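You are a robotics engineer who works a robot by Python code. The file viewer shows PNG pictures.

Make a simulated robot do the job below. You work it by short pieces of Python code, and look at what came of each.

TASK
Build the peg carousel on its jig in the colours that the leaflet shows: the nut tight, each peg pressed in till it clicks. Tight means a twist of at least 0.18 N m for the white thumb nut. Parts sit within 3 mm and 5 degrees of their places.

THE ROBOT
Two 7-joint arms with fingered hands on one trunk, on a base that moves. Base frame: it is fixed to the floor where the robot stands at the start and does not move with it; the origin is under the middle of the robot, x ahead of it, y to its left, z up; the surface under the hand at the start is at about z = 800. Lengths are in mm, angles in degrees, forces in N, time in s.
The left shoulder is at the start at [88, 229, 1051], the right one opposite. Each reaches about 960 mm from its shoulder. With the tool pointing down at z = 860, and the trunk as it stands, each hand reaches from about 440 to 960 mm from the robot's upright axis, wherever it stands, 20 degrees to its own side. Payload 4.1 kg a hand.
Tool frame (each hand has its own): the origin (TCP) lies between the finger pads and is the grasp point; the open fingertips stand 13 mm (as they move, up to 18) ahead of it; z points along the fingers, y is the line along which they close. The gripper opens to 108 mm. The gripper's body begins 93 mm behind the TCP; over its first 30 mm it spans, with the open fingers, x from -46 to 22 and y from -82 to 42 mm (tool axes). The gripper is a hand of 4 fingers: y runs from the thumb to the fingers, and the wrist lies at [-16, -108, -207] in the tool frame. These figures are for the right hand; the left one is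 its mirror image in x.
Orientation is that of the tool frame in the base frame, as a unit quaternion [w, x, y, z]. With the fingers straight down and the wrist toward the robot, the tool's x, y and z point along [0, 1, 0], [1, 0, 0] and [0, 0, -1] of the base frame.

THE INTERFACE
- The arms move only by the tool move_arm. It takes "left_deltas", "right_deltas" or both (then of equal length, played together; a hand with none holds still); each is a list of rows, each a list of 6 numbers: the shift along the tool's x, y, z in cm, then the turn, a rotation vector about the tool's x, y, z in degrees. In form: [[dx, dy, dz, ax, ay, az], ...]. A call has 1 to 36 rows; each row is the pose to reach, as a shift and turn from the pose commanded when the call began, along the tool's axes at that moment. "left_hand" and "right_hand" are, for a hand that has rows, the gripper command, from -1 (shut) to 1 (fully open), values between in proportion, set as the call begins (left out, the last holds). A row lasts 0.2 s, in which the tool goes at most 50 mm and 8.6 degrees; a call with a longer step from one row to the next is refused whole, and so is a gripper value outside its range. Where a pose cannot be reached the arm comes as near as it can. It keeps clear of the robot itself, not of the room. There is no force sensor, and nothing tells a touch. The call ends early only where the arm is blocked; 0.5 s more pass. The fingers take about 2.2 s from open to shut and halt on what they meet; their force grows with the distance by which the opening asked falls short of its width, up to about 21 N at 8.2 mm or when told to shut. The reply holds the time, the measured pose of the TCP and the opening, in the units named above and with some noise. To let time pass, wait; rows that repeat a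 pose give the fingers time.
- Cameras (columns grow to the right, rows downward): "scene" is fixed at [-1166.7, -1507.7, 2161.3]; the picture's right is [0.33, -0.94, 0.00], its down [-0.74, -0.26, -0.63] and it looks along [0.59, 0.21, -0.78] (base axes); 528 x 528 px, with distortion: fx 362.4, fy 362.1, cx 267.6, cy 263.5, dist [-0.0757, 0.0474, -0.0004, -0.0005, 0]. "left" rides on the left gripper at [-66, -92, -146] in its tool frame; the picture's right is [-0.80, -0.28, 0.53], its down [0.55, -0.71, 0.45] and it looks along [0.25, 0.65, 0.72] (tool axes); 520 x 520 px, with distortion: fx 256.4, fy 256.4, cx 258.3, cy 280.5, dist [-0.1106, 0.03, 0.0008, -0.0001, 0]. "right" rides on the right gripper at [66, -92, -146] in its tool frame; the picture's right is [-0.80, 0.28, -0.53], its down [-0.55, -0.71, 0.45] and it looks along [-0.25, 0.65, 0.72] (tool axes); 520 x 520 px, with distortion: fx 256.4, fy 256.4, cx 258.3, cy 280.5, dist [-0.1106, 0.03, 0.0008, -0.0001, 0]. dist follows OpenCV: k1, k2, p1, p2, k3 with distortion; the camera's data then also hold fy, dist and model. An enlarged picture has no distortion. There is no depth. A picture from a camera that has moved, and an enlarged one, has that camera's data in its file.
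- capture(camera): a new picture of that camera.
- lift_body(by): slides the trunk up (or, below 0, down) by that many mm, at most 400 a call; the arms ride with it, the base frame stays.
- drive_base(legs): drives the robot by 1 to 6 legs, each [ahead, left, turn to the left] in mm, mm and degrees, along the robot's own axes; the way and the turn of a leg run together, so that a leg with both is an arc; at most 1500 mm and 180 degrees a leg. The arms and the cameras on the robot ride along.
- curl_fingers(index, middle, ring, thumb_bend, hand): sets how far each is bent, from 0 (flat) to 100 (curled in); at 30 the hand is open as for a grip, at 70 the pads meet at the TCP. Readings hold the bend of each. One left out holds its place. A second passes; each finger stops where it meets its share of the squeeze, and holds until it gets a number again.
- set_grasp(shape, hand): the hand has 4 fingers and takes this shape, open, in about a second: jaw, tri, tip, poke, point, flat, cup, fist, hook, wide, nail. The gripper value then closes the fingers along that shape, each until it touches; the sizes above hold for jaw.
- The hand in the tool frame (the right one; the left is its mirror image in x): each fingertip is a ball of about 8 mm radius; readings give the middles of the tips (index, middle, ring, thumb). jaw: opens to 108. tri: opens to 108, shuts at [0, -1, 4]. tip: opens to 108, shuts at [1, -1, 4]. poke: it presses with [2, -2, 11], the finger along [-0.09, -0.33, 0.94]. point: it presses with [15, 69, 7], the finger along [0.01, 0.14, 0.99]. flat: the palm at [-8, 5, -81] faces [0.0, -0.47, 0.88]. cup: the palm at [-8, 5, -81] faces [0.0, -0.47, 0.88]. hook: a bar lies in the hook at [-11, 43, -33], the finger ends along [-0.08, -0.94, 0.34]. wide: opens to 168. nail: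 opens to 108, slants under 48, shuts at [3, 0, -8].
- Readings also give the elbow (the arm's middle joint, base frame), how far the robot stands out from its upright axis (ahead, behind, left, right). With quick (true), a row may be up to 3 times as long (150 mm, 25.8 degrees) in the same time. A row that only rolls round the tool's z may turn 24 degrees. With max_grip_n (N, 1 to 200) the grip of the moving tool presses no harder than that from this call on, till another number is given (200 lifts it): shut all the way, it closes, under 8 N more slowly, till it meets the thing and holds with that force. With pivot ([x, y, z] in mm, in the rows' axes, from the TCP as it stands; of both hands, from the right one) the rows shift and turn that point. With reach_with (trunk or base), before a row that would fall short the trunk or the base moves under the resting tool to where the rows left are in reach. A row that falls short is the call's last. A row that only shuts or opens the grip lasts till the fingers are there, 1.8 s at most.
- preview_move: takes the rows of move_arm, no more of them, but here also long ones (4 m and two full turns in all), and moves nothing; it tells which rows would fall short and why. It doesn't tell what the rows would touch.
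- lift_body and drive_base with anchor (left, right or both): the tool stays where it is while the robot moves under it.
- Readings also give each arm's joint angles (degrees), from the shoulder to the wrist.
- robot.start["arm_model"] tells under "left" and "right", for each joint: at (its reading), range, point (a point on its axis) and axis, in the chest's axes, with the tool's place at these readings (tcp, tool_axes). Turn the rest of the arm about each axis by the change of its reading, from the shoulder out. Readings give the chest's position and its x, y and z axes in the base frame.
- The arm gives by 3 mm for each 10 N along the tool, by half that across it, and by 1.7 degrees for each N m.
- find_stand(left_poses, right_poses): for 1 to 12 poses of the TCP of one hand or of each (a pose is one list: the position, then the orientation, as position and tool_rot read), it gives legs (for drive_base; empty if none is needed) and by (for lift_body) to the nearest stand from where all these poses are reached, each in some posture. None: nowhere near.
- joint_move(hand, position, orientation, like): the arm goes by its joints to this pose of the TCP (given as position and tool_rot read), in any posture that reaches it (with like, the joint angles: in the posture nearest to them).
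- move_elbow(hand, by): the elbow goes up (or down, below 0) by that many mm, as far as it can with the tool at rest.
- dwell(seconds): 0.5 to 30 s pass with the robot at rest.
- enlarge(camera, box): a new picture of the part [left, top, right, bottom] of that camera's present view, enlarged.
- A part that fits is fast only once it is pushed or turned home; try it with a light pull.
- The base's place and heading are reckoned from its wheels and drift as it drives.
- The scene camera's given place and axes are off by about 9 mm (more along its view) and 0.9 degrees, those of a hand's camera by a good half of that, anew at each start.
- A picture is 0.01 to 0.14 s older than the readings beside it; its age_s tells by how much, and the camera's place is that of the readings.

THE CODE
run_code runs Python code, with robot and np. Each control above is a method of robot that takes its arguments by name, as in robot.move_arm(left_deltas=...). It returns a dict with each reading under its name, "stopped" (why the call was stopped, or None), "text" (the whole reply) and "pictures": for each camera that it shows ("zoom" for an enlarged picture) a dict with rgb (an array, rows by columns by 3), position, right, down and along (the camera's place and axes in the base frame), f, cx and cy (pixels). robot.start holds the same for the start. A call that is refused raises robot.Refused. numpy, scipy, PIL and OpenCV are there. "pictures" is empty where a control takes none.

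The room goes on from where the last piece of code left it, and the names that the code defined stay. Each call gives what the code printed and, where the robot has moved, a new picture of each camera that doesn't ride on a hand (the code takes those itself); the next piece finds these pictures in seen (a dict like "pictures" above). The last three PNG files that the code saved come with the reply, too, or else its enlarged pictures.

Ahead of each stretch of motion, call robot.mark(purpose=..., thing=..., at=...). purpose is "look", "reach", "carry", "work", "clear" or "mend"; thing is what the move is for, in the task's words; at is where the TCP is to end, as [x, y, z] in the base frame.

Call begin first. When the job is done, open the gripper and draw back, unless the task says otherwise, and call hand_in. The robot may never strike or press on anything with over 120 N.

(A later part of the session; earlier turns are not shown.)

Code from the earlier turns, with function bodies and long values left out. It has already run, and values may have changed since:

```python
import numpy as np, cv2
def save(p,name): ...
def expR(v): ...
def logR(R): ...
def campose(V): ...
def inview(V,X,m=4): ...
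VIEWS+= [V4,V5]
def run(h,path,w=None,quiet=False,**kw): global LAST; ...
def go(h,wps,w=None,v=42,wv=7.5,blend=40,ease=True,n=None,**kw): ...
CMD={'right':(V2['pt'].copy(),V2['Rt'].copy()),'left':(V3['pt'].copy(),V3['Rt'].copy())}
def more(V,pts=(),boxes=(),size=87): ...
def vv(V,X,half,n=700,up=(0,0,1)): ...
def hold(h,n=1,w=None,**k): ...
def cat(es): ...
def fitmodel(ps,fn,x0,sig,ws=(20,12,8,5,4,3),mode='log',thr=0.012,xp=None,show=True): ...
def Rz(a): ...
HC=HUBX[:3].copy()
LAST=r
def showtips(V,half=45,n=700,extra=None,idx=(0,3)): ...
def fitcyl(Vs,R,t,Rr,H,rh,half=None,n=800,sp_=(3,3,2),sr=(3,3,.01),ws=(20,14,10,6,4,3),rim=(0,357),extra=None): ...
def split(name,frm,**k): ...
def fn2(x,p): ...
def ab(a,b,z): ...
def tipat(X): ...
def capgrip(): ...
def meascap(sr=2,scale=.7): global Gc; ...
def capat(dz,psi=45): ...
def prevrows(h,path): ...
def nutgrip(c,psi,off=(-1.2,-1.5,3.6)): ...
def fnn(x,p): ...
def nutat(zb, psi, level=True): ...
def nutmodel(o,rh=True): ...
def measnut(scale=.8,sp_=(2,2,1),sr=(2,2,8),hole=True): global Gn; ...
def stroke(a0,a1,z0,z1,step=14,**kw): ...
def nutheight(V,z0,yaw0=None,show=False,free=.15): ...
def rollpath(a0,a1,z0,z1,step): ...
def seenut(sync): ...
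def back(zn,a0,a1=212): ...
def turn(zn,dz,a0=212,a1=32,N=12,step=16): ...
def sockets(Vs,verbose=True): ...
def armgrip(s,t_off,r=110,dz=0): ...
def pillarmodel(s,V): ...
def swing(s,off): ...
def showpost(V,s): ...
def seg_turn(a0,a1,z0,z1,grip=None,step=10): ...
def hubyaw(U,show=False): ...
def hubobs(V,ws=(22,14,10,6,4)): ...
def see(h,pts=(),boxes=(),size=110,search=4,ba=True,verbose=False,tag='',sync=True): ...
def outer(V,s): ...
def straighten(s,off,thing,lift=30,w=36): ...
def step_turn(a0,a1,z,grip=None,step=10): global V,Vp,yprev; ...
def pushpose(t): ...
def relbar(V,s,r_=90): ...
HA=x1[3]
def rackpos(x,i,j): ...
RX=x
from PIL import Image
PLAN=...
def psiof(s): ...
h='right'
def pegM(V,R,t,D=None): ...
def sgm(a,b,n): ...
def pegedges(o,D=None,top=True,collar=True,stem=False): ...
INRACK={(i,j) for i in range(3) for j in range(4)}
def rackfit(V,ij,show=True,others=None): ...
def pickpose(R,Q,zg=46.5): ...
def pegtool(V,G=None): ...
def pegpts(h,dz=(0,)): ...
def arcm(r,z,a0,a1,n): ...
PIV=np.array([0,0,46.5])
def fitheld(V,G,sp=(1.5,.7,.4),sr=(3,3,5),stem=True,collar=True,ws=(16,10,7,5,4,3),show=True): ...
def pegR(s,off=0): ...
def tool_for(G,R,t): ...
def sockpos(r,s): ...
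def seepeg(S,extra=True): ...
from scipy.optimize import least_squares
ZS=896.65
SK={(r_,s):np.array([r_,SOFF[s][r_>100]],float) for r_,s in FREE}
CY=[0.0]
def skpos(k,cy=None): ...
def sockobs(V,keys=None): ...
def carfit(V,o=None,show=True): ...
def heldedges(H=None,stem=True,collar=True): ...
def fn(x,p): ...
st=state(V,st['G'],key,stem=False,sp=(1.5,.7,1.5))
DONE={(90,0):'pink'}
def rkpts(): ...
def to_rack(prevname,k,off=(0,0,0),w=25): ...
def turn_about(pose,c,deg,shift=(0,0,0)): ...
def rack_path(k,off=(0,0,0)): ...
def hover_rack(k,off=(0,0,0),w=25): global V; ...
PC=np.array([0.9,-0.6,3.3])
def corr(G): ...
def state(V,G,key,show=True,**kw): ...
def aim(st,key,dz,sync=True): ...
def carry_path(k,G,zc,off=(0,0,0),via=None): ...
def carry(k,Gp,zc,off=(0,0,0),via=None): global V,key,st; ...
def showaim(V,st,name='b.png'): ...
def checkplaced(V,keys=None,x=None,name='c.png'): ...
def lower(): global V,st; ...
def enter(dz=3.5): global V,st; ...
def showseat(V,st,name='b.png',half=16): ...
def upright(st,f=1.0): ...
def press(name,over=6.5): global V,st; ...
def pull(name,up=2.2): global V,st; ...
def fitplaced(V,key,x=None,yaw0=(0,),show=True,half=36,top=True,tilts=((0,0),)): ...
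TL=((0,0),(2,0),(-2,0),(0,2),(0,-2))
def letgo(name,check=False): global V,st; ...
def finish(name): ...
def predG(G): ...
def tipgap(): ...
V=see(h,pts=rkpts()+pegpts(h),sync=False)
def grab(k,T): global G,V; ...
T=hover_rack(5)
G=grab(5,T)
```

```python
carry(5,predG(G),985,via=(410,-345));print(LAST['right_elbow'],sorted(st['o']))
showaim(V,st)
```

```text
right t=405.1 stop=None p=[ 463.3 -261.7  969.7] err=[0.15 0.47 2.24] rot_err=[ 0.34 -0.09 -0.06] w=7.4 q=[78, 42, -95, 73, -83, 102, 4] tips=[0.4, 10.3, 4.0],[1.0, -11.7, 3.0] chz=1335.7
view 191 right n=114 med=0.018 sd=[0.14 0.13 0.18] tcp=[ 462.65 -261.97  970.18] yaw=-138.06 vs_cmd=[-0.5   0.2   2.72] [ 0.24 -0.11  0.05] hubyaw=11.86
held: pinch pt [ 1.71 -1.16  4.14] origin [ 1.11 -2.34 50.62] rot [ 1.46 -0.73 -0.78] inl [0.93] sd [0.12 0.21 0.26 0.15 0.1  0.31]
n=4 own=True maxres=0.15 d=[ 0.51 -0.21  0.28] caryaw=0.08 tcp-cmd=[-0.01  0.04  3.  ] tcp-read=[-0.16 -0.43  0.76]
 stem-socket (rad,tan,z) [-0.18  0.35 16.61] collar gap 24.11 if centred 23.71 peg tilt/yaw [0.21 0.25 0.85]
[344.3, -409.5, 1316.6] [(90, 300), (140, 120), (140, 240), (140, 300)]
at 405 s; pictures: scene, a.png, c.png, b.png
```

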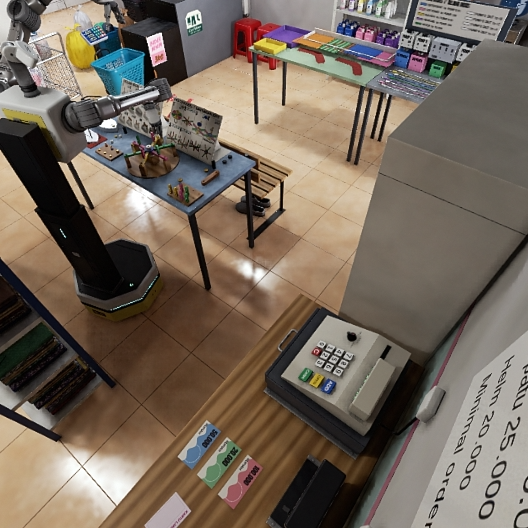

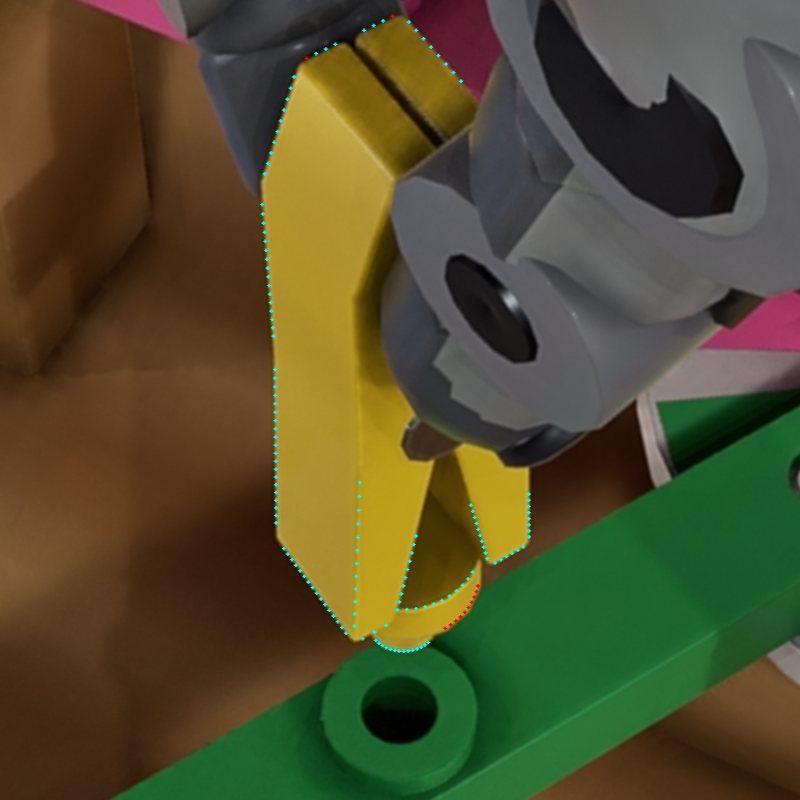

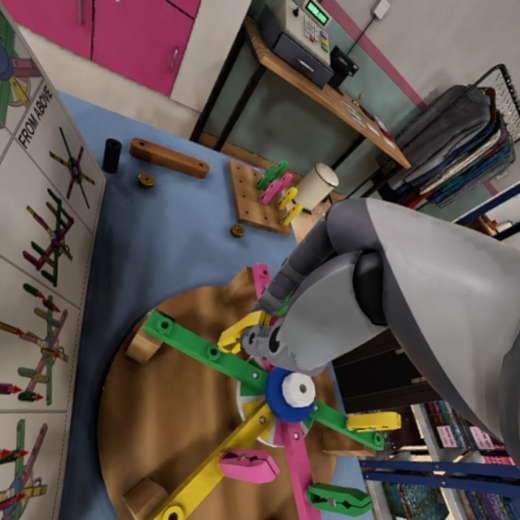

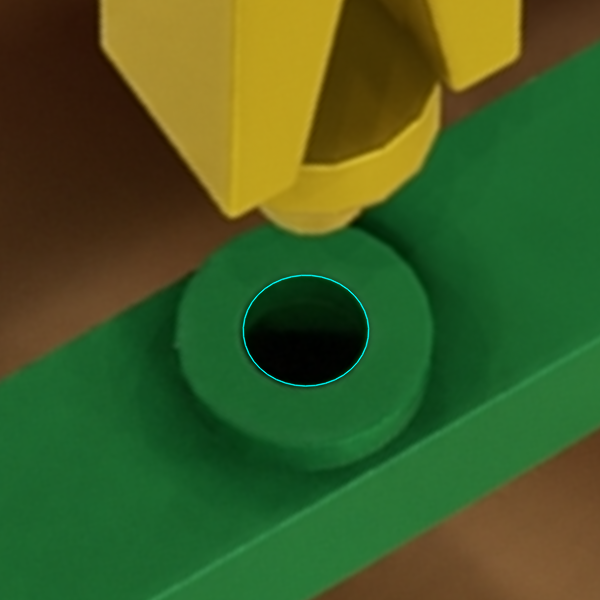

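```python
lower();enter()
```

```text
right t=406.2 stop=None p=[ 464.2 -261.4  958. ] err=[1.2  0.72 0.15] rot_err=[ 0.11 -0.09  0.13] w=7.7 q=[77, 41, -96, 72, -84, 102, 4] tips=[0.4, 10.3, 4.0],[1.0, -11.7, 3.0] chz=1335.7
view 192 right n=113 med=0.019 sd=[0.14 0.13 0.19] tcp=[ 462.96 -261.41  957.82] yaw=-138.58 vs_cmd=[-0.03  0.71 -0.03] [-0.09 -0.21  0.34] hubyaw=11.89
held: pinch pt [ 1.83 -1.13  4.12] origin [ 1.07 -2.41 50.59] rot [ 1.58 -0.93 -0.65] inl [0.86] sd [0.1  0.15 0.19 0.12 0.1  0.31]
n=3 own=False maxres=0.14 d=[ 0.5  -0.25  0.24] caryaw=0.08 tcp-cmd=[0.45 0.52 0.22] tcp-read=[-0.75 -0.2   0.07]
 stem-socket (rad,tan,z) [0.02 0.89 4.25] collar gap 11.75 if centred 10.35 peg tilt/yaw [0.24 0.01 0.2 ]
right t=407.4 stop=None p=[ 463.4 -262.4  951.3] err=[ 0.46 -0.39  1.48] rot_err=[ 0.29 -0.17 -0.52] w=8.2 q=[77, 41, -96, 71, -84, 101, 4] tips=[0.4, 10.3, 4.0],[1.4, -12.0, 2.4] chz=1334.4
view 193 right n=114 med=0.016 sd=[0.13 0.12 0.19] tcp=[ 462.18 -262.05  951.97] yaw=-139.08 vs_cmd=[-0.76 -0.04  2.15] [ 0.2  -0.16 -0.3 ] hubyaw=11.99
held: pinch pt [ 1.72 -0.87  3.93] origin [ 1.42 -2.88 50.39] rot [ 2.48 -0.37 -0.53] inl [0.9] sd [0.15 0.26 0.35 0.17 0.13 0.32]
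n=3 own=False maxres=0.12 d=[ 0.25 -0.27 -0.03] caryaw=0.13 tcp-cmd=[-0.5  -0.3   2.11] tcp-read=[-0.96  0.09  0.63]
 stem-socket (rad,tan,z) [ 0.27  0.19 -1.69] collar gap 5.81 if centred 5.34 peg tilt/yaw [ 1.16 -0.52 -0.45]
at 407 s; pictures: scene, a.png, b.png
```

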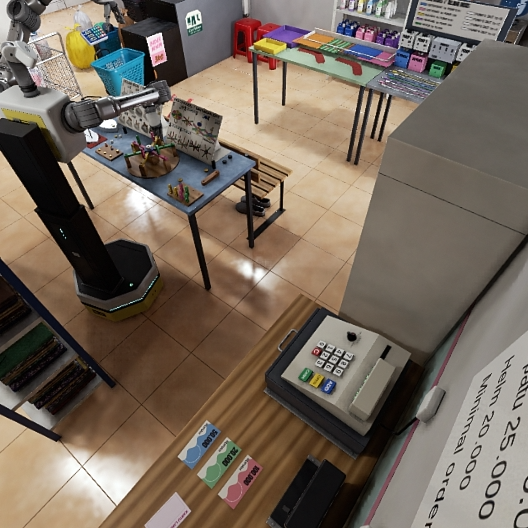

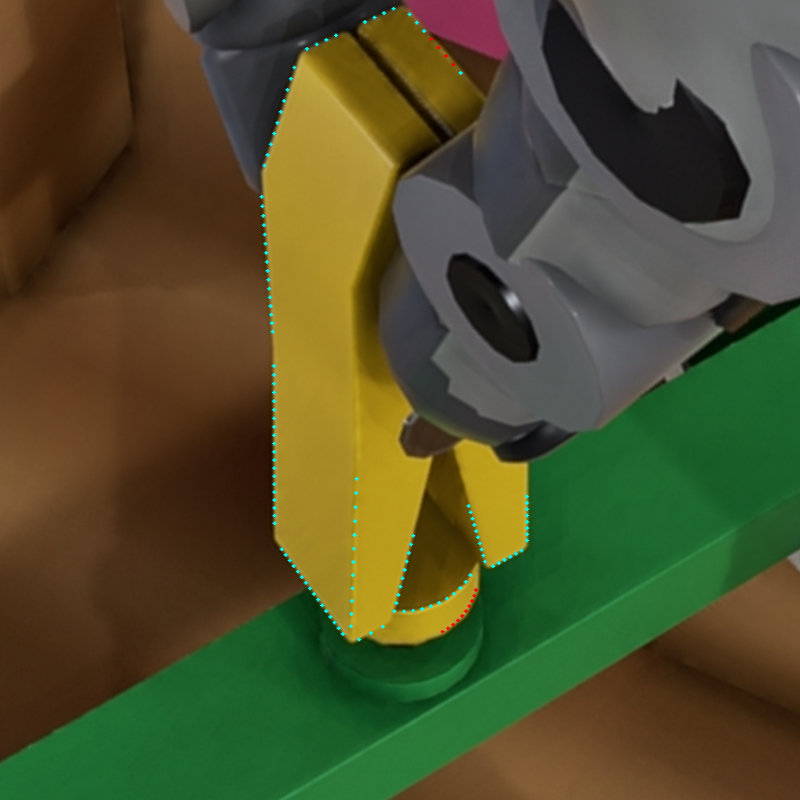

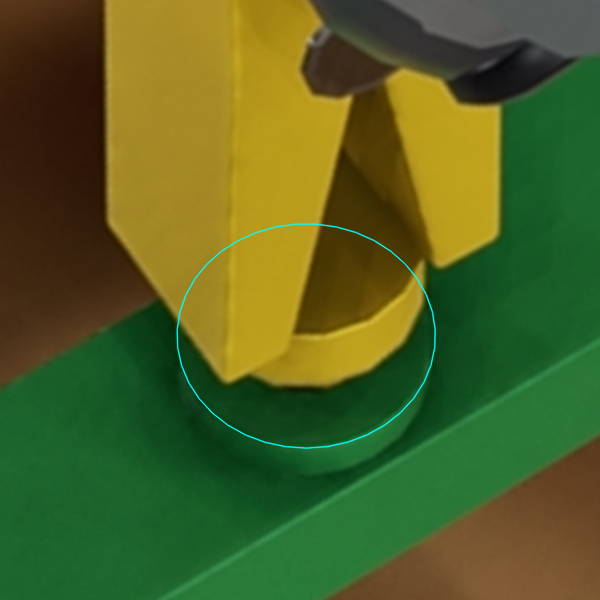

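```python
rot=finish('yellow peg')
```

```text
right t=408.7 stop=None p=[ 463.6 -261.1  945.3] err=[-0.12  0.66  5.21] rot_err=[ 0.07  0.18 -0.62] w=7.9 q=[76, 40, -96, 70, -84, 101, 4] tips=[0.4, 10.3, 4.0],[1.4, -12.0, 2.4] chz=1334.9
view 194 right n=114 med=0.020 sd=[0.13 0.12 0.18] tcp=[ 463.55 -261.66  945.94] yaw=-139.16 vs_cmd=[-0.17  0.1   5.85] [-0.01  0.22 -0.38] hubyaw=11.88
held: pinch pt [ 1.8  -1.04  2.78] origin [ 1.19 -2.38 49.26] rot [ 1.66 -0.74 -0.6 ] inl [0.92] sd [0.24 0.43 0.53 0.27 0.15 0.32]
n=3 own=False maxres=0.11 d=[ 0.29 -0.24  0.17] caryaw=0.11 tcp-cmd=[ 0.11 -0.13  6.02] tcp-read=[ 0.23 -0.79  0.81]
 stem-socket (rad,tan,z) [ 0.5   0.54 -6.38] collar gap 1.12 if centred -0.09 peg tilt/yaw [-0.1  -0.04 -0.47]
right t=409.6 stop=None p=[ 464.  -262.1  945.9] err=[ 0.3  -0.28 -2.41] rot_err=[ 0.12  0.28 -0.63] w=7.6 q=[76, 40, -96, 70, -84, 101, 4] tips=[0.4, 10.3, 4.0],[1.4, -12.0, 2.4] chz=1335.8
view 195 right n=114 med=0.019 sd=[0.13 0.12 0.19] tcp=[ 463.92 -262.28  947.24] yaw=-139.13 vs_cmd=[ 0.22 -0.46 -1.07] [ 0.03  0.35 -0.35] hubyaw=11.91
held: pinch pt [ 2.13 -1.76  3.05] origin [ 1.02 -2.95 49.52] rot [ 1.47 -1.37 -0.51] inl [0.93] sd [0.22 0.38 0.5  0.23 0.13 0.33]
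n=3 own=False maxres=0.13 d=[ 0.33 -0.07  0.37] caryaw=0.12 tcp-cmd=[ 0.53 -0.46 -0.68] tcp-read=[ 0.22 -0.18  1.73]
 stem-socket (rad,tan,z) [ 0.67  1.05 -5.16] collar gap 2.34 if centred 0.18 peg tilt/yaw [-0.34  0.73 -0.54]
right t=410.5 stop=None p=[ 463.8 -262.2  945.6] err=[ 0.1  -0.38 -1.11] rot_err=[ 0.27  0.34 -0.42] w=10.2 q=[76, 40, -96, 70, -84, 101, 4] tips=[0.4, 10.3, 4.0],[0.2, -13.5, 3.0] chz=1336.0
right t=412.0 stop=None p=[ 463.6 -262.6  945.1] err=[-0.1  -0.78 -1.61] rot_err=[ 0.12  0.29 -0.52] w=27.1 q=[76, 40, -96, 70, -84, 101, 4] tips=[-0.1, 19.3, 3.7],[-1.4, -21.1, 3.6] chz=1336.0
view 196 right n=114 med=0.018 sd=[0.13 0.12 0.18] tcp=[ 463.71 -262.45  946.21] yaw=-139.12 vs_cmd=[ 0.01 -0.62 -0.5 ] [ 0.05  0.34 -0.34] hubyaw=11.98
(90, 300) offset rad,tan,z [ 0.08  0.05 -0.11] lean rad,tan [-0.2  -0.22] yaw 1.92 inl [0.79] caryaw 0.26
at 412 s; pictures: scene, a.png, b.png, c.png
```

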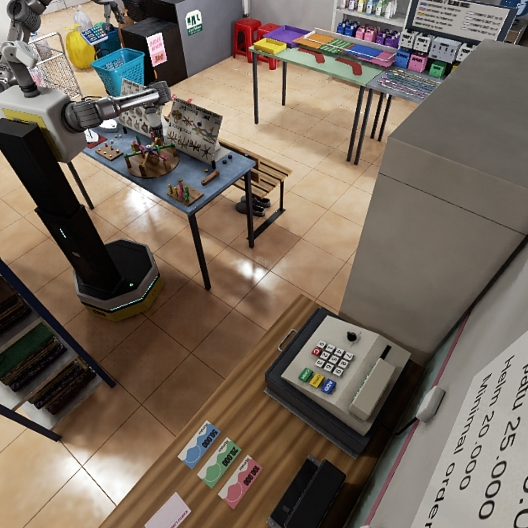

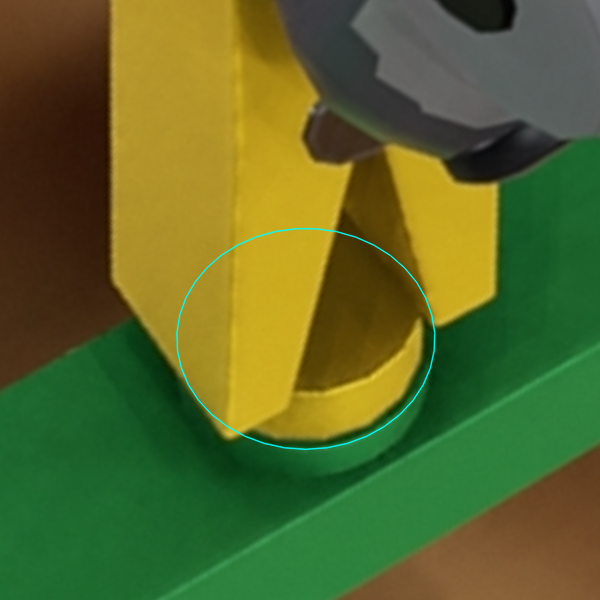

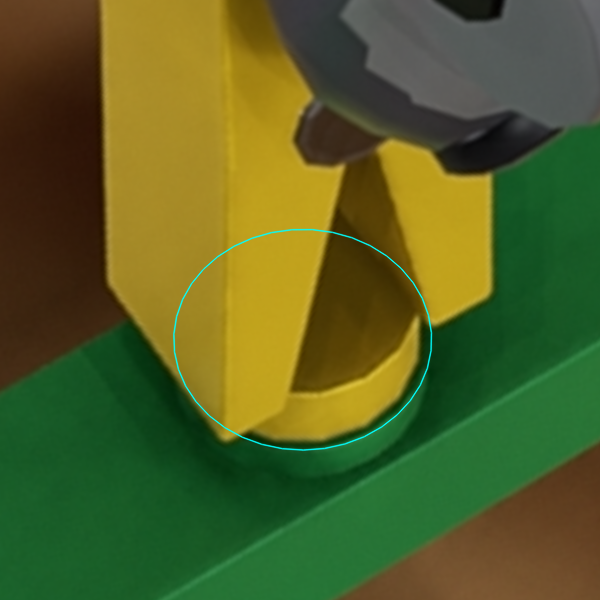

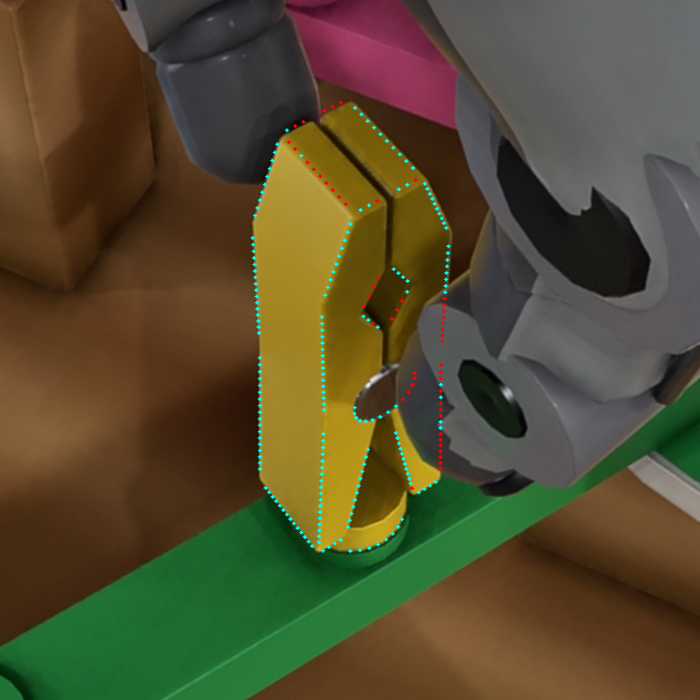

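```python
def bossfit(V,X,gap,show=False,rb=6.93):
    c=campose(V)[1];a0=np.degrees(np.arctan2(*(c-X)[[1,0]]));p=vv(V,X+[0,0,1],14,560)
    es=[arcm(rb,0,a0-(100 if gap>9 else 75 if gap>3 else 45),a0+(100 if gap>9 else 75 if gap>3 else 45),40),arcm(rb,-3,a0-55,a0+55,14)]
    if gap>9:es.append(arcm(3.4,0,a0-65,a0+65,30))
    M,T=cat(es)
    y,sd,inl=fitmodel([p],lambda y,p:(M+X+np.r_[y[:2],0],T),np.zeros(2),np.array([1.5,1.5]),ws=(24,16,10,7,5,4))
    return X+np.r_[y,0],inl[0],p
tests=[(138,(90,0),11.6),(154,(90,60),11),(164,(90,120),10.5),(173,(90,180),11.8),(183,(90,240),12),(192,(90,300),11.8),(139,(90,0),6),(155,(90,60),5.5),(165,(90,120),6),(174,(90,180),5.5),(184,(90,240),5),(193,(90,300),5.5)]
ims=[];cy=CY[0]
for i,k,g in tests:
    U=VIEWS[i];ks=[q for q in SK if q!=k and(q[0]==140 or q[1]>k[1])];x,o=carfit(U,sockobs(U,ks),show=False);X=skpos(k,x[5])
    c=campose(U)[1];Xv=c+(X-x[:3]-c)*(ZS-c[2])/(ZS-x[2]-c[2])
    B,inl,p=bossfit(U,Xv+[.5,-.5,0],g);print(i,k,len(o),(U['Rt'].T@(B-Xv))[:2].round(2),round(inl,2));ims.append(cv2.resize(p['rgb'],(320,320),interpolation=cv2.INTER_AREA))
CY[0]=cy
Image.fromarray(np.vstack([np.hstack(ims[:6]),np.hstack(ims[6:])])).save('a.png')
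```

```text
138 (90, 0) 8 [ 0.07 -0.09] 0.85
154 (90, 60) 6 [-0.03 -0.09] 0.82
164 (90, 120) 7 [0.   0.06] 0.68
173 (90, 180) 5 [0.11 0.02] 0.74
183 (90, 240) 4 [ 0.15 -0.07] 0.8
192 (90, 300) 3 [ 0.09 -0.01] 0.81
139 (90, 0) 8 [ 0.14 -0.2 ] 0.8
155 (90, 60) 6 [ 0.62 -1.3 ] 0.59
165 (90, 120) 7 [-0.1  -0.01] 0.65
174 (90, 180) 5 [-0.11 -0.03] 0.93
184 (90, 240) 4 [ 0.11 -0.06] 0.85
193 (90, 300) 3 [0.19 0.08] 0.72
at 412 s; pictures: a.png
```

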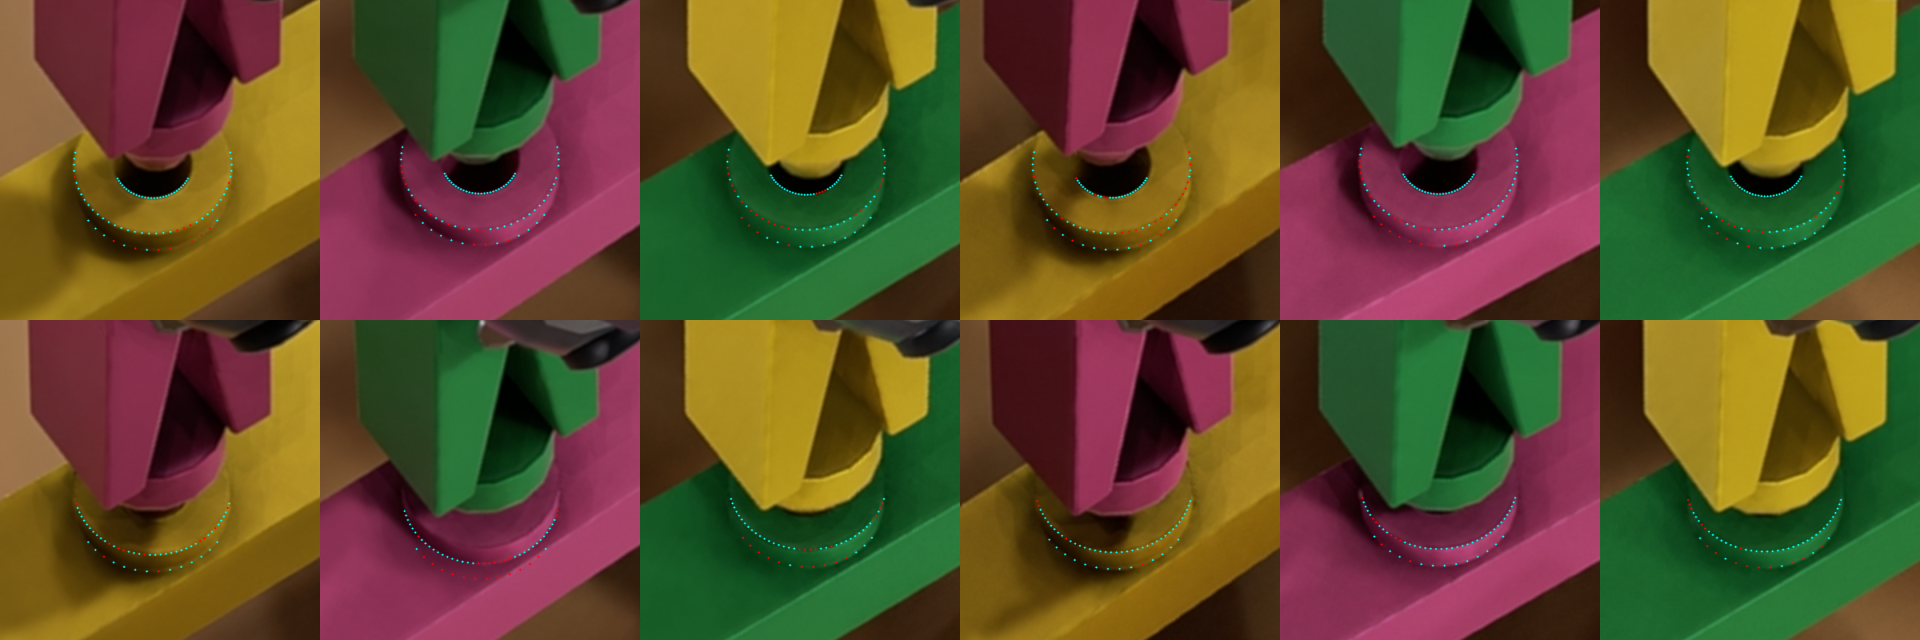

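```python
def carfit(V,o=None,show=True,own=None):
    o=o if o is not None else sockobs(V);c=campose(V)[1];ks=sorted(o);sdp=np.clip(np.array(V['sd'][:3])*1.3+.2,[.5,.5,.4],[1.2,1.2,.6])
    def onplane(k,x):
        u=expR(np.radians([x[3],x[4],0]))@(o[k]-c);cc=c+x[:3];return cc+u*(ZS-cc[2])/u[2]
    def rs(x):
        out=[(x[:3]-[.1,-.3,.37])/sdp,x[3:5]/.06,[(x[5]-CY[0])/.6]]
        for k in ks:
            d=np.linalg.norm(o[k]-c)/220
            out.append(Rz(-HA-k[1])[:2,:2]@(onplane(k,x)-skpos(k,x[5]))[:2]/(np.array([.18,.3])*d))
        return np.concatenate(out)
    s=least_squares(rs,np.r_[np.zeros(5),CY[0]],loss='soft_l1');x=s.x;sd=np.sqrt(np.diag(np.linalg.inv(s.jac.T@s.jac)))
    if show:print('carfit n',len(ks),'d',x[:3].round(2),'sd',sd[:3].round(2),'yaw',round(x[5],2),{k:(Rz(-HA-k[1])@(onplane(k,x)-skpos(k,x[5])))[:2].round(2).tolist() for k in ks})
    return x,{k:onplane(k,x) for k in ks}
def state(V,G,key,show=True,**kw):
    ob=sockobs(V);c=campose(V)[1];gap=V['pt'][2]-G[1][2]+1-ZS;binl=None
    if gap<17:
        ob.pop(key,None);x,o=carfit(V,ob,show=False);X=skpos(key,x[5]);Xv=c+(X-x[:3]-c)*(ZS-c[2])/(ZS-x[2]-c[2])
        u=(c-Xv);u[2]=0;u/=np.linalg.norm(u)
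        fs=[bossfit(V,Xv+u*a,gap) for a in(0,-.9,.9)];B,binl,pb=max(fs,key=lambda f:f[1]-.06*np.linalg.norm(f[0]-Xv))
        if binl>.55 and np.linalg.norm(B-Xv)<(2 if gap>3 else 1.1):ob[key]=B
    x,o=carfit(V,ob,show=False);CY[0]=x[5];dR=expR(np.radians([x[3],x[4],0]))
    Rt=dR@V['Rt'];pt=c+x[:3]+dR@(V['pt']-c)
    G,_,_,p=fitheld(V,G,show=show,**kw);Gc=corr(G)
    S=skpos(key) if key not in o else (o[key]*.9+skpos(key)*.1)
    if gap>=17 and key in o:SK[key]=SK[key]+.6*(Rz(-HA-key[1])@(o[key]-skpos(key)))[:2]
    R,t=Rt@Gc[0],pt+Rt@Gc[1];Ra=Rz(HA+key[1])
    st=dict(pt=pt,Rt=Rt,G=G,Gc=Gc,S=S,R=R,t=t,p=p,x=x,o=o,e=Ra.T@(t+R@[0,0,-7.5]-S),rot=np.degrees(logR(Ra.T@R@pegR(key[1],CY[0]).T@Ra)))
    u=(c-S);u=u/u[2];st['gap']=(t-S)[2]-((t-S)[:2]-(R@[0,0,1])[:2]*(t-S)[2])@u[:2]/(u[:2]@u[:2])
    if show:
        res=[np.linalg.norm((o[k]-skpos(k))[:2]) for k in o]
        print(f"n={len(o)} own={key in o} {binl if binl is None else round(binl,2)} maxres={max(res) if res else -1:.2f} d={x[:3].round(2)} caryaw={x[5]:.2f} tcp-cmd={(pt-CMD[h][0]).round(2)} tcp-read={(pt-LAST[h+'_position']).round(2)}")
        print(' stem-socket (rad,tan,z)',st['e'].round(2),'collar gap',round((t-S)[2],2),'if centred',round(st['gap'],2),'peg tilt/yaw',st['rot'].round(2))
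    return st
T=hover_rack(6);G=grab(6,T)
```

```text
right t=414.9 stop=None p=[ 164.2 -462.3  896.2] err=[-0.7   1.86 -0.8 ] rot_err=[-0.07  0.09 -0.51] w=27.1 q=[49, 88, -100, 107, -72, 65, 34] tips=[-0.1, 19.3, 3.7],[-1.4, -21.1, 3.6] chz=1341.4
view 197 right n=0 med=-1.000 sd=[0.7 0.7 0.7] tcp=[ 163.3  -463.04  896.61] yaw=161.43 vs_cmd=[-1.61  1.12 -0.39] [-0.14  0.24 -0.37] hubyaw=0.00
rack [(2, 0), (2, 1), (1, 1), (2, 2), (1, 2)] off [ 1.17 -0.03  1.16] sd [0.14 0.12 0.28] own [ 0.1  -0.05 -0.08  0.04  0.13] inl [0.86 0.86 0.91 0.9  0.93]
move [  2.63  -0.21 -31.66] yaw 161.94
right t=416.2 stop=None p=[ 166.8 -462.6  865.3] err=[0.88 0.65 0.34] rot_err=[ 0.2  -0.28 -0.02] w=27.1 q=[47, 84, -100, 103, -73, 63, 32] tips=[-0.1, 19.3, 3.7],[-1.4, -21.1, 3.6] chz=1341.4
view 198 right n=0 med=-1.000 sd=[0.7 0.7 0.7] tcp=[ 165.75 -463.18  865.81] yaw=161.98 vs_cmd=[-0.17  0.07  0.85] [ 0.22 -0.01  0.04] hubyaw=0.00
rack [(2, 0), (2, 1), (1, 1), (2, 2), (1, 2)] off [ 0.61 -0.25  0.72] sd [0.14 0.12 0.24] own [ 0.05  0.03 -0.18  0.15  0.53] inl [0.78 0.84 0.89 0.9  0.95]
pinch point in tool [ 1.34 -0.36  4.59]
right t=418.3 stop=None p=[ 166.4 -462.8  865.3] err=[0.48 0.45 0.34] rot_err=[ 0.23 -0.12 -0.02] w=9.2 q=[47, 84, -100, 102, -73, 63, 32] tips=[0.7, 9.7, 4.2],[0.9, -12.4, 1.6] chz=1341.1
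view 199 right n=0 med=-1.000 sd=[0.7 0.7 0.7] tcp=[ 165.5  -463.27  865.81] yaw=161.97 vs_cmd=[-0.42 -0.02  0.85] [0.23 0.05 0.03] hubyaw=0.00
held: pinch pt [ 1.4  -0.3   4.58] origin [ 1.3  -0.84 51.08] rot [ 0.67 -0.1  -1.8 ] inl [0.79] sd [0.12 0.19 0.23 0.17 0.13 0.35]
at 418 s; pictures: scene, a.png
```

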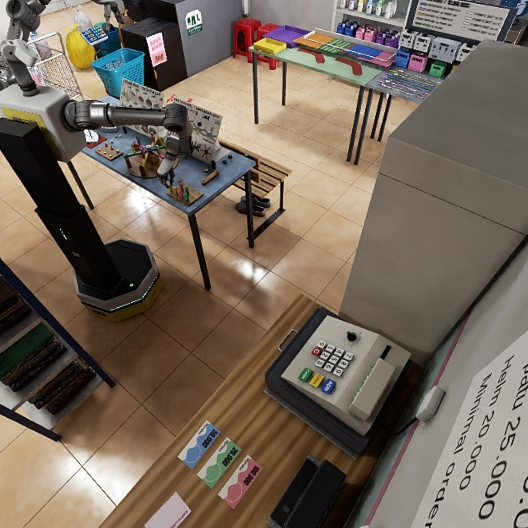

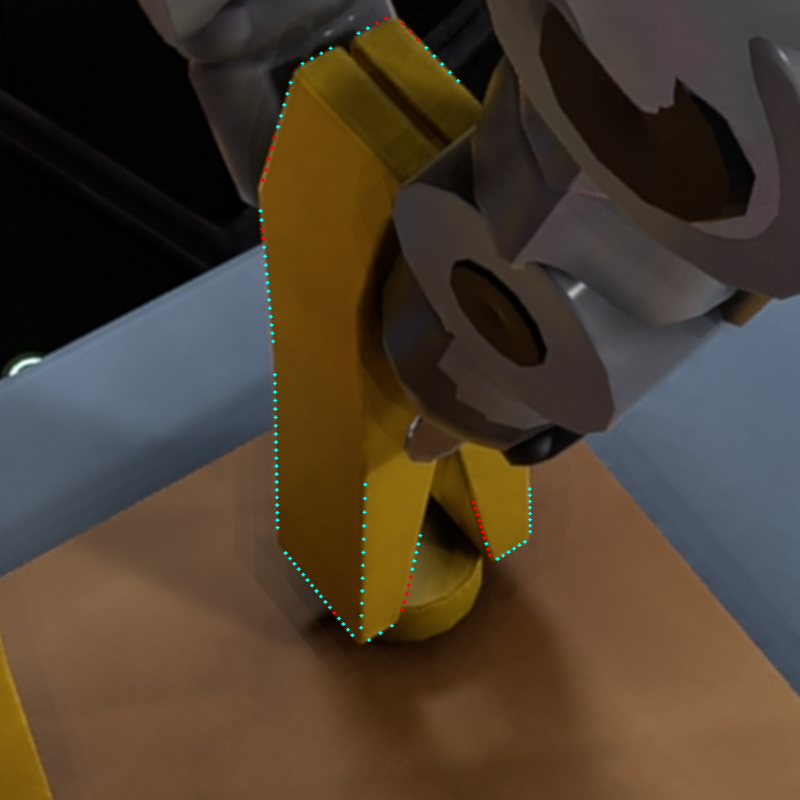

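```python
def clearance(path,held=True):
    P=[CMD[h]]+list(path);worst=(1e9,None)
    for (a,Ra),(b,Rb) in zip(P[:-1],P[1:]):
        for f in np.linspace(0,1,8):
            p=a+(b-a)*f;low=p[2]-(60 if held else 14)
            obs=[(skpos(k)[:2],957,10,k) for k in DONE]+[(rackpos(RX,*q)[:2],875,10,q) for q in INRACK]+[(HC[:2],918,18,'nut')]
            for c,top,r_,nm in obs:
                dh=np.linalg.norm(p[:2]-c)-r_-10;dv=low-top;d=max(dh,dv) if min(dh,dv)<0 else np.hypot(dh,dv)
                if d<worst[0]:worst=(round(d,1),nm,p.round(0).tolist())
    return worst
path=carry_path(6,predG(G),1032);print(clearance(path),len(path));print(np.array([q[0] for q in path]).round(0).tolist())
assert clearance(path)[0]>10
carry(6,predG(G),1032);print(LAST['right_elbow'],sorted(st['o']))
showaim(V,st)
```

```text
(np.float64(15.0), (90, 240), [375.0, -299.0, 1032.0]) 18
[[166.0, -463.0, 869.0], [166.0, -463.0, 883.0], [166.0, -463.0, 925.0], [172.0, -459.0, 962.0], [199.0, -438.0, 986.0], [226.0, -416.0, 1009.0], [254.0, -395.0, 1031.0], [286.0, -369.0, 1032.0], [319.0, -343.0, 1032.0], [352.0, -318.0, 1032.0], [385.0, -292.0, 1032.0], [417.0, -266.0, 1032.0], [450.0, -240.0, 1032.0], [483.0, -214.0, 1032.0], [516.0, -189.0, 1032.0], [542.0, -168.0, 1023.0], [543.0, -167.0, 982.0], [543.0, -167.0, 968.0]]
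right t=422.5 stop=None p=[ 543.9 -165.8  969.3] err=[0.43 1.25 1.51] rot_err=[0.24 0.13 0.07] w=9.3 q=[70, 47, -91, 66, -42, 56, 87] tips=[0.7, 9.7, 4.2],[0.9, -12.4, 1.6] chz=1340.3
view 200 right n=104 med=0.063 sd=[0.24 0.16 0.15] tcp=[ 543.12 -165.78  970.54] yaw=101.17 vs_cmd=[-0.34  1.27  2.75] [0.12 0.2  0.12] hubyaw=11.89
held: pinch pt [ 1.62 -0.76  4.51] origin [ 1.15 -2.19 50.99] rot [ 1.77 -0.56 -1.55] inl [0.81] sd [0.13 0.21 0.27 0.13 0.12 0.37]
n=3 own=True None maxres=0.11 d=[ 0.07 -0.38  0.51] caryaw=0.10 tcp-cmd=[-0.27  0.89  3.25] tcp-read=[-0.71 -0.35  1.74]
 stem-socket (rad,tan,z) [-0.27  1.31 16.81] collar gap 24.31 if centred 26.26 peg tilt/yaw [ 0.36 -0.02  0.83]
[317.4, -454.6, 1284.2] [(140, 0), (140, 60), (140, 300)]
at 423 s; pictures: scene, a.png, c.png, b.png
```

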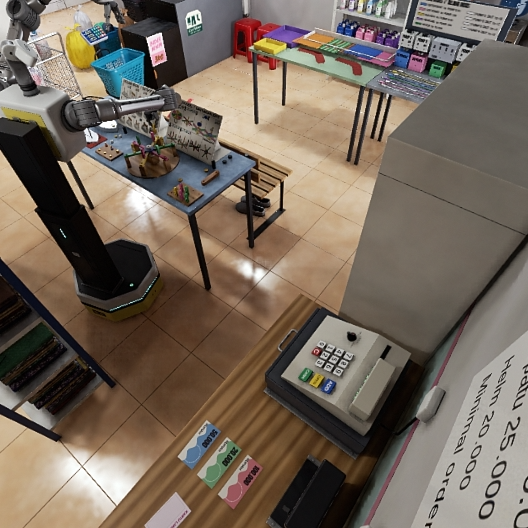

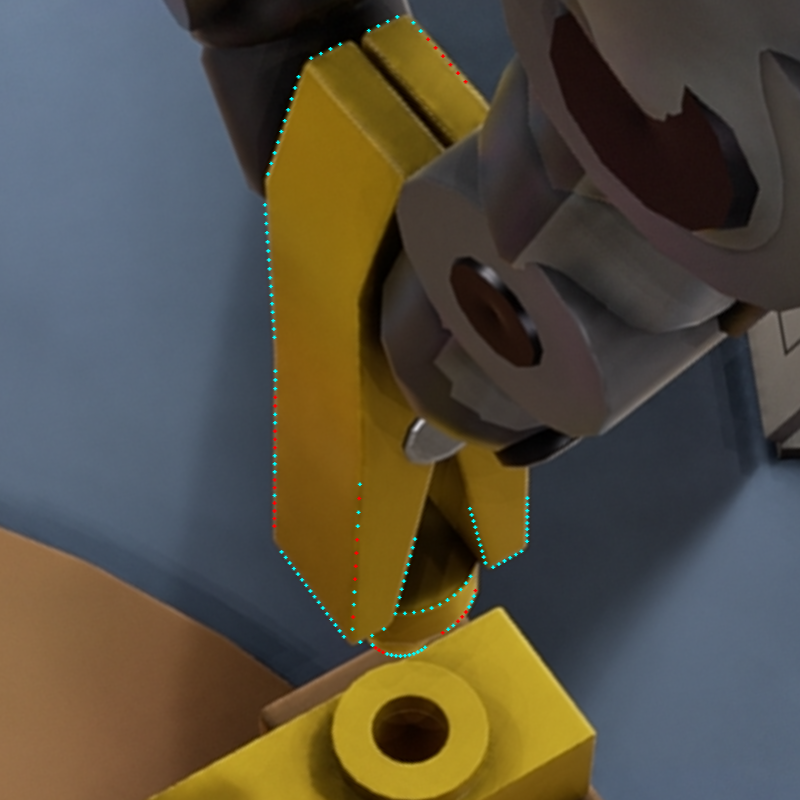

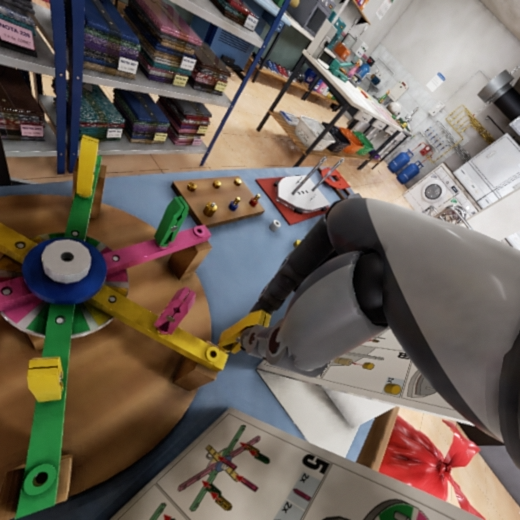

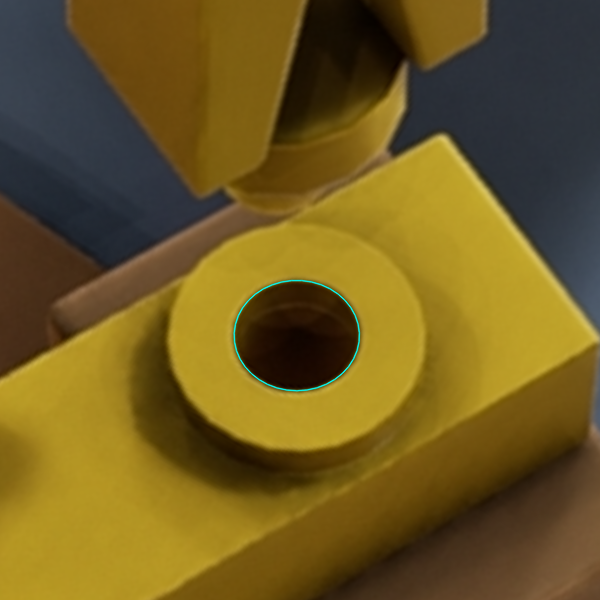

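```python
def checkplaced(V,keys=None,x=None,name='c.png',tl=TL):
    ims=[];out={}
    for k in (keys or DONE):
        S=skpos(k)
        if inview(V,S+[0,0,60]) and inview(V,S):
            more(V,[S+[dx,dy,z] for z in(0,30,62) for dx in(-9,9) for dy in(-9,9)])
            y,rot,p=fitplaced(V,k,x=x,tilts=tl);ims.append(cv2.resize(p['rgb'],(480,480),interpolation=cv2.INTER_AREA));out[k]=(y,rot)
    if ims:
        while len(ims)>4 and len(ims)%4:ims.append(np.zeros_like(ims[0]))
        Image.fromarray(np.vstack([np.hstack(ims[i:i+4]) for i in range(0,len(ims),4)])).save(name)
    return out
_=checkplaced(V,x=st['x'])
lower()
```

```text
(90, 0) offset rad,tan,z [-0.25 -0.18  0.27] lean rad,tan [-0.74  1.46] yaw -1.62 inl [0.83] caryaw 0.1
(90, 60) offset rad,tan,z [ 0.18  0.03 -0.4 ] lean rad,tan [-0.07  0.21] yaw 1.07 inl [0.88] caryaw 0.1
(90, 120) offset rad,tan,z [0.17 0.43 0.83] lean rad,tan [-4.48 -0.92] yaw 2.24 inl [0.84] caryaw 0.1
(90, 300) offset rad,tan,z [-0.02  0.08  0.05] lean rad,tan [-0.43  0.09] yaw 0.25 inl [0.74] caryaw 0.1
right t=423.4 stop=None p=[ 546.1 -166.8  957.2] err=[ 2.4   0.25 -1.03] rot_err=[ 0.26 -0.25 -0.25] w=9.3 q=[68, 46, -91, 65, -42, 55, 87] tips=[0.7, 9.7, 4.2],[0.9, -12.4, 1.6] chz=1340.3
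view 201 right n=104 med=0.042 sd=[0.22 0.16 0.16] tcp=[ 544.79 -167.24  956.93] yaw=100.16 vs_cmd=[ 1.09 -0.19 -1.29] [ 0.26 -0.03 -0.18] hubyaw=11.91
held: pinch pt [ 1.52 -0.71  4.46] origin [ 1.22 -2.17 50.94] rot [ 1.8  -0.33 -2.41] inl [0.86] sd [0.1  0.16 0.19 0.14 0.11 0.43]
n=3 own=True 0.89 maxres=0.15 d=[-0.03 -0.26  0.38] caryaw=0.13 tcp-cmd=[ 1.06 -0.46 -0.92] tcp-read=[-1.34 -0.71  0.11]
 stem-socket (rad,tan,z) [ 0.96 -0.39  3.12] collar gap 10.62 if centred 10.97 peg tilt/yaw [0.22 0.13 0.65]
at 423 s; pictures: scene, c.png, a.png, b.png
```

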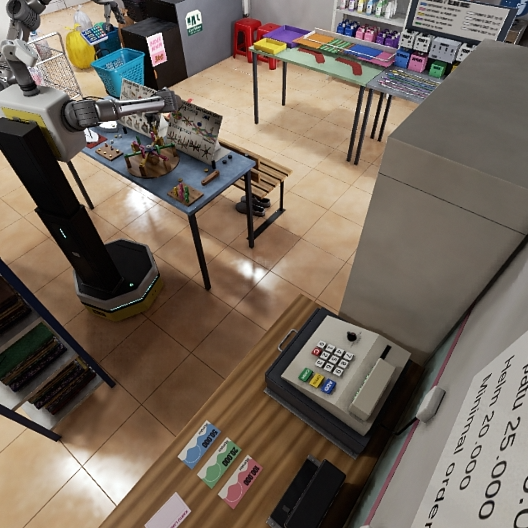

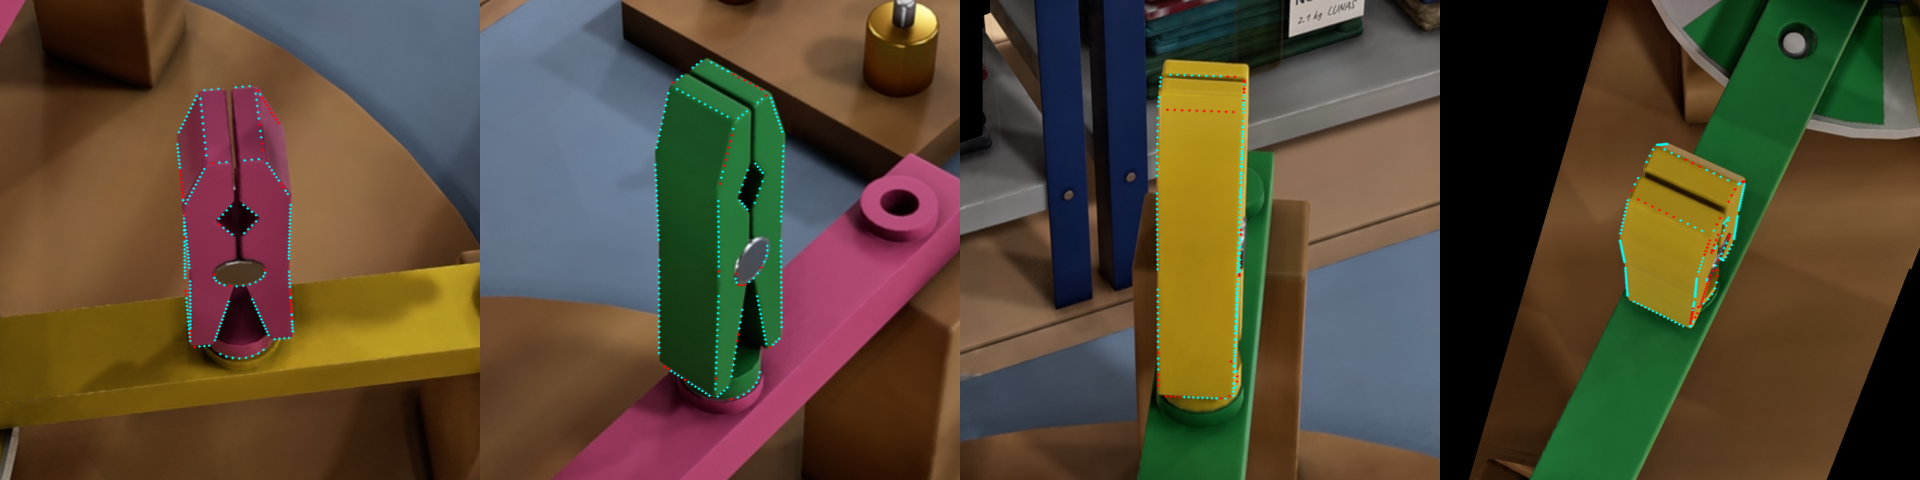

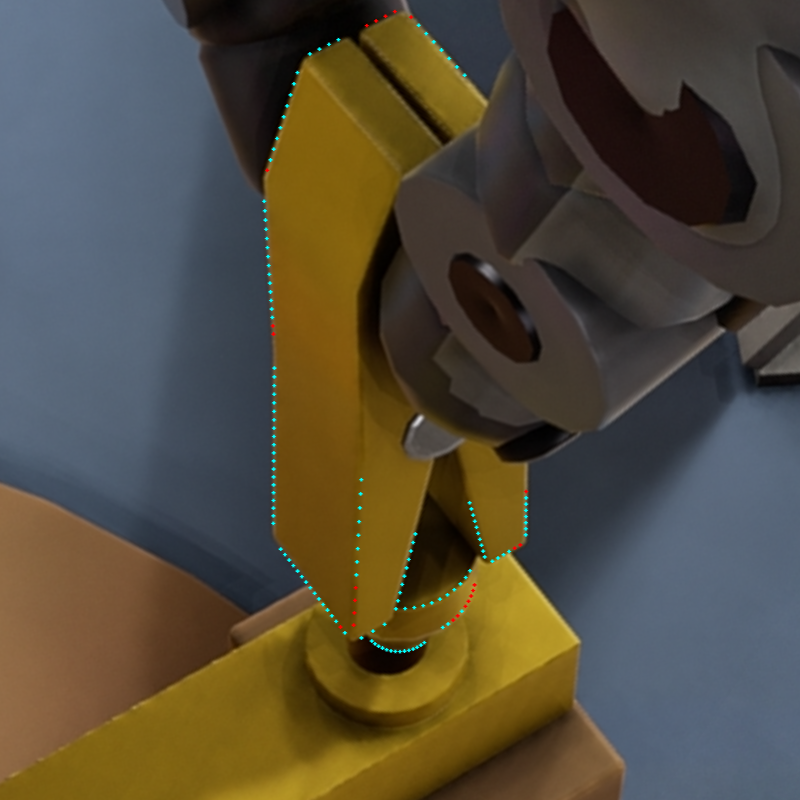

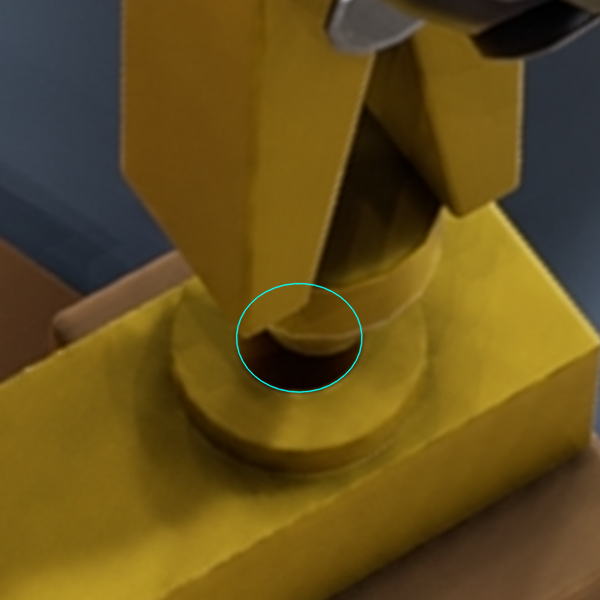

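```python
enter()
```

```text
right t=424.5 stop=None p=[ 542.9 -167.2  952.7] err=[-0.68 -0.05  2.52] rot_err=[-0.13 -0.19  0.12] w=9.1 q=[68, 46, -91, 65, -42, 54, 87] tips=[0.7, 9.7, 4.2],[0.9, -12.4, 1.6] chz=1340.7
view 202 right n=104 med=0.045 sd=[0.22 0.15 0.15] tcp=[ 543.15 -167.    952.74] yaw=99.65 vs_cmd=[-0.43  0.15  2.55] [-0.19 -0.02  0.13] hubyaw=11.94
held: pinch pt [ 1.53 -0.61  4.41] origin [ 0.86 -2.29 50.88] rot [ 2.09 -0.78 -2.12] inl [0.78] sd [0.17 0.26 0.35 0.18 0.13 0.41]
n=3 own=True 0.63 maxres=0.22 d=[-0.06 -0.26  0.38] caryaw=0.14 tcp-cmd=[-0.48 -0.13  2.92] tcp-read=[ 0.2  -0.08  0.4 ]
 stem-socket (rad,tan,z) [-0.05 -0.37 -1.02] collar gap 6.48 if centred 5.91 peg tilt/yaw [-0.5  -0.43 -0.17]
at 425 s; pictures: scene, a.png, b.png
```

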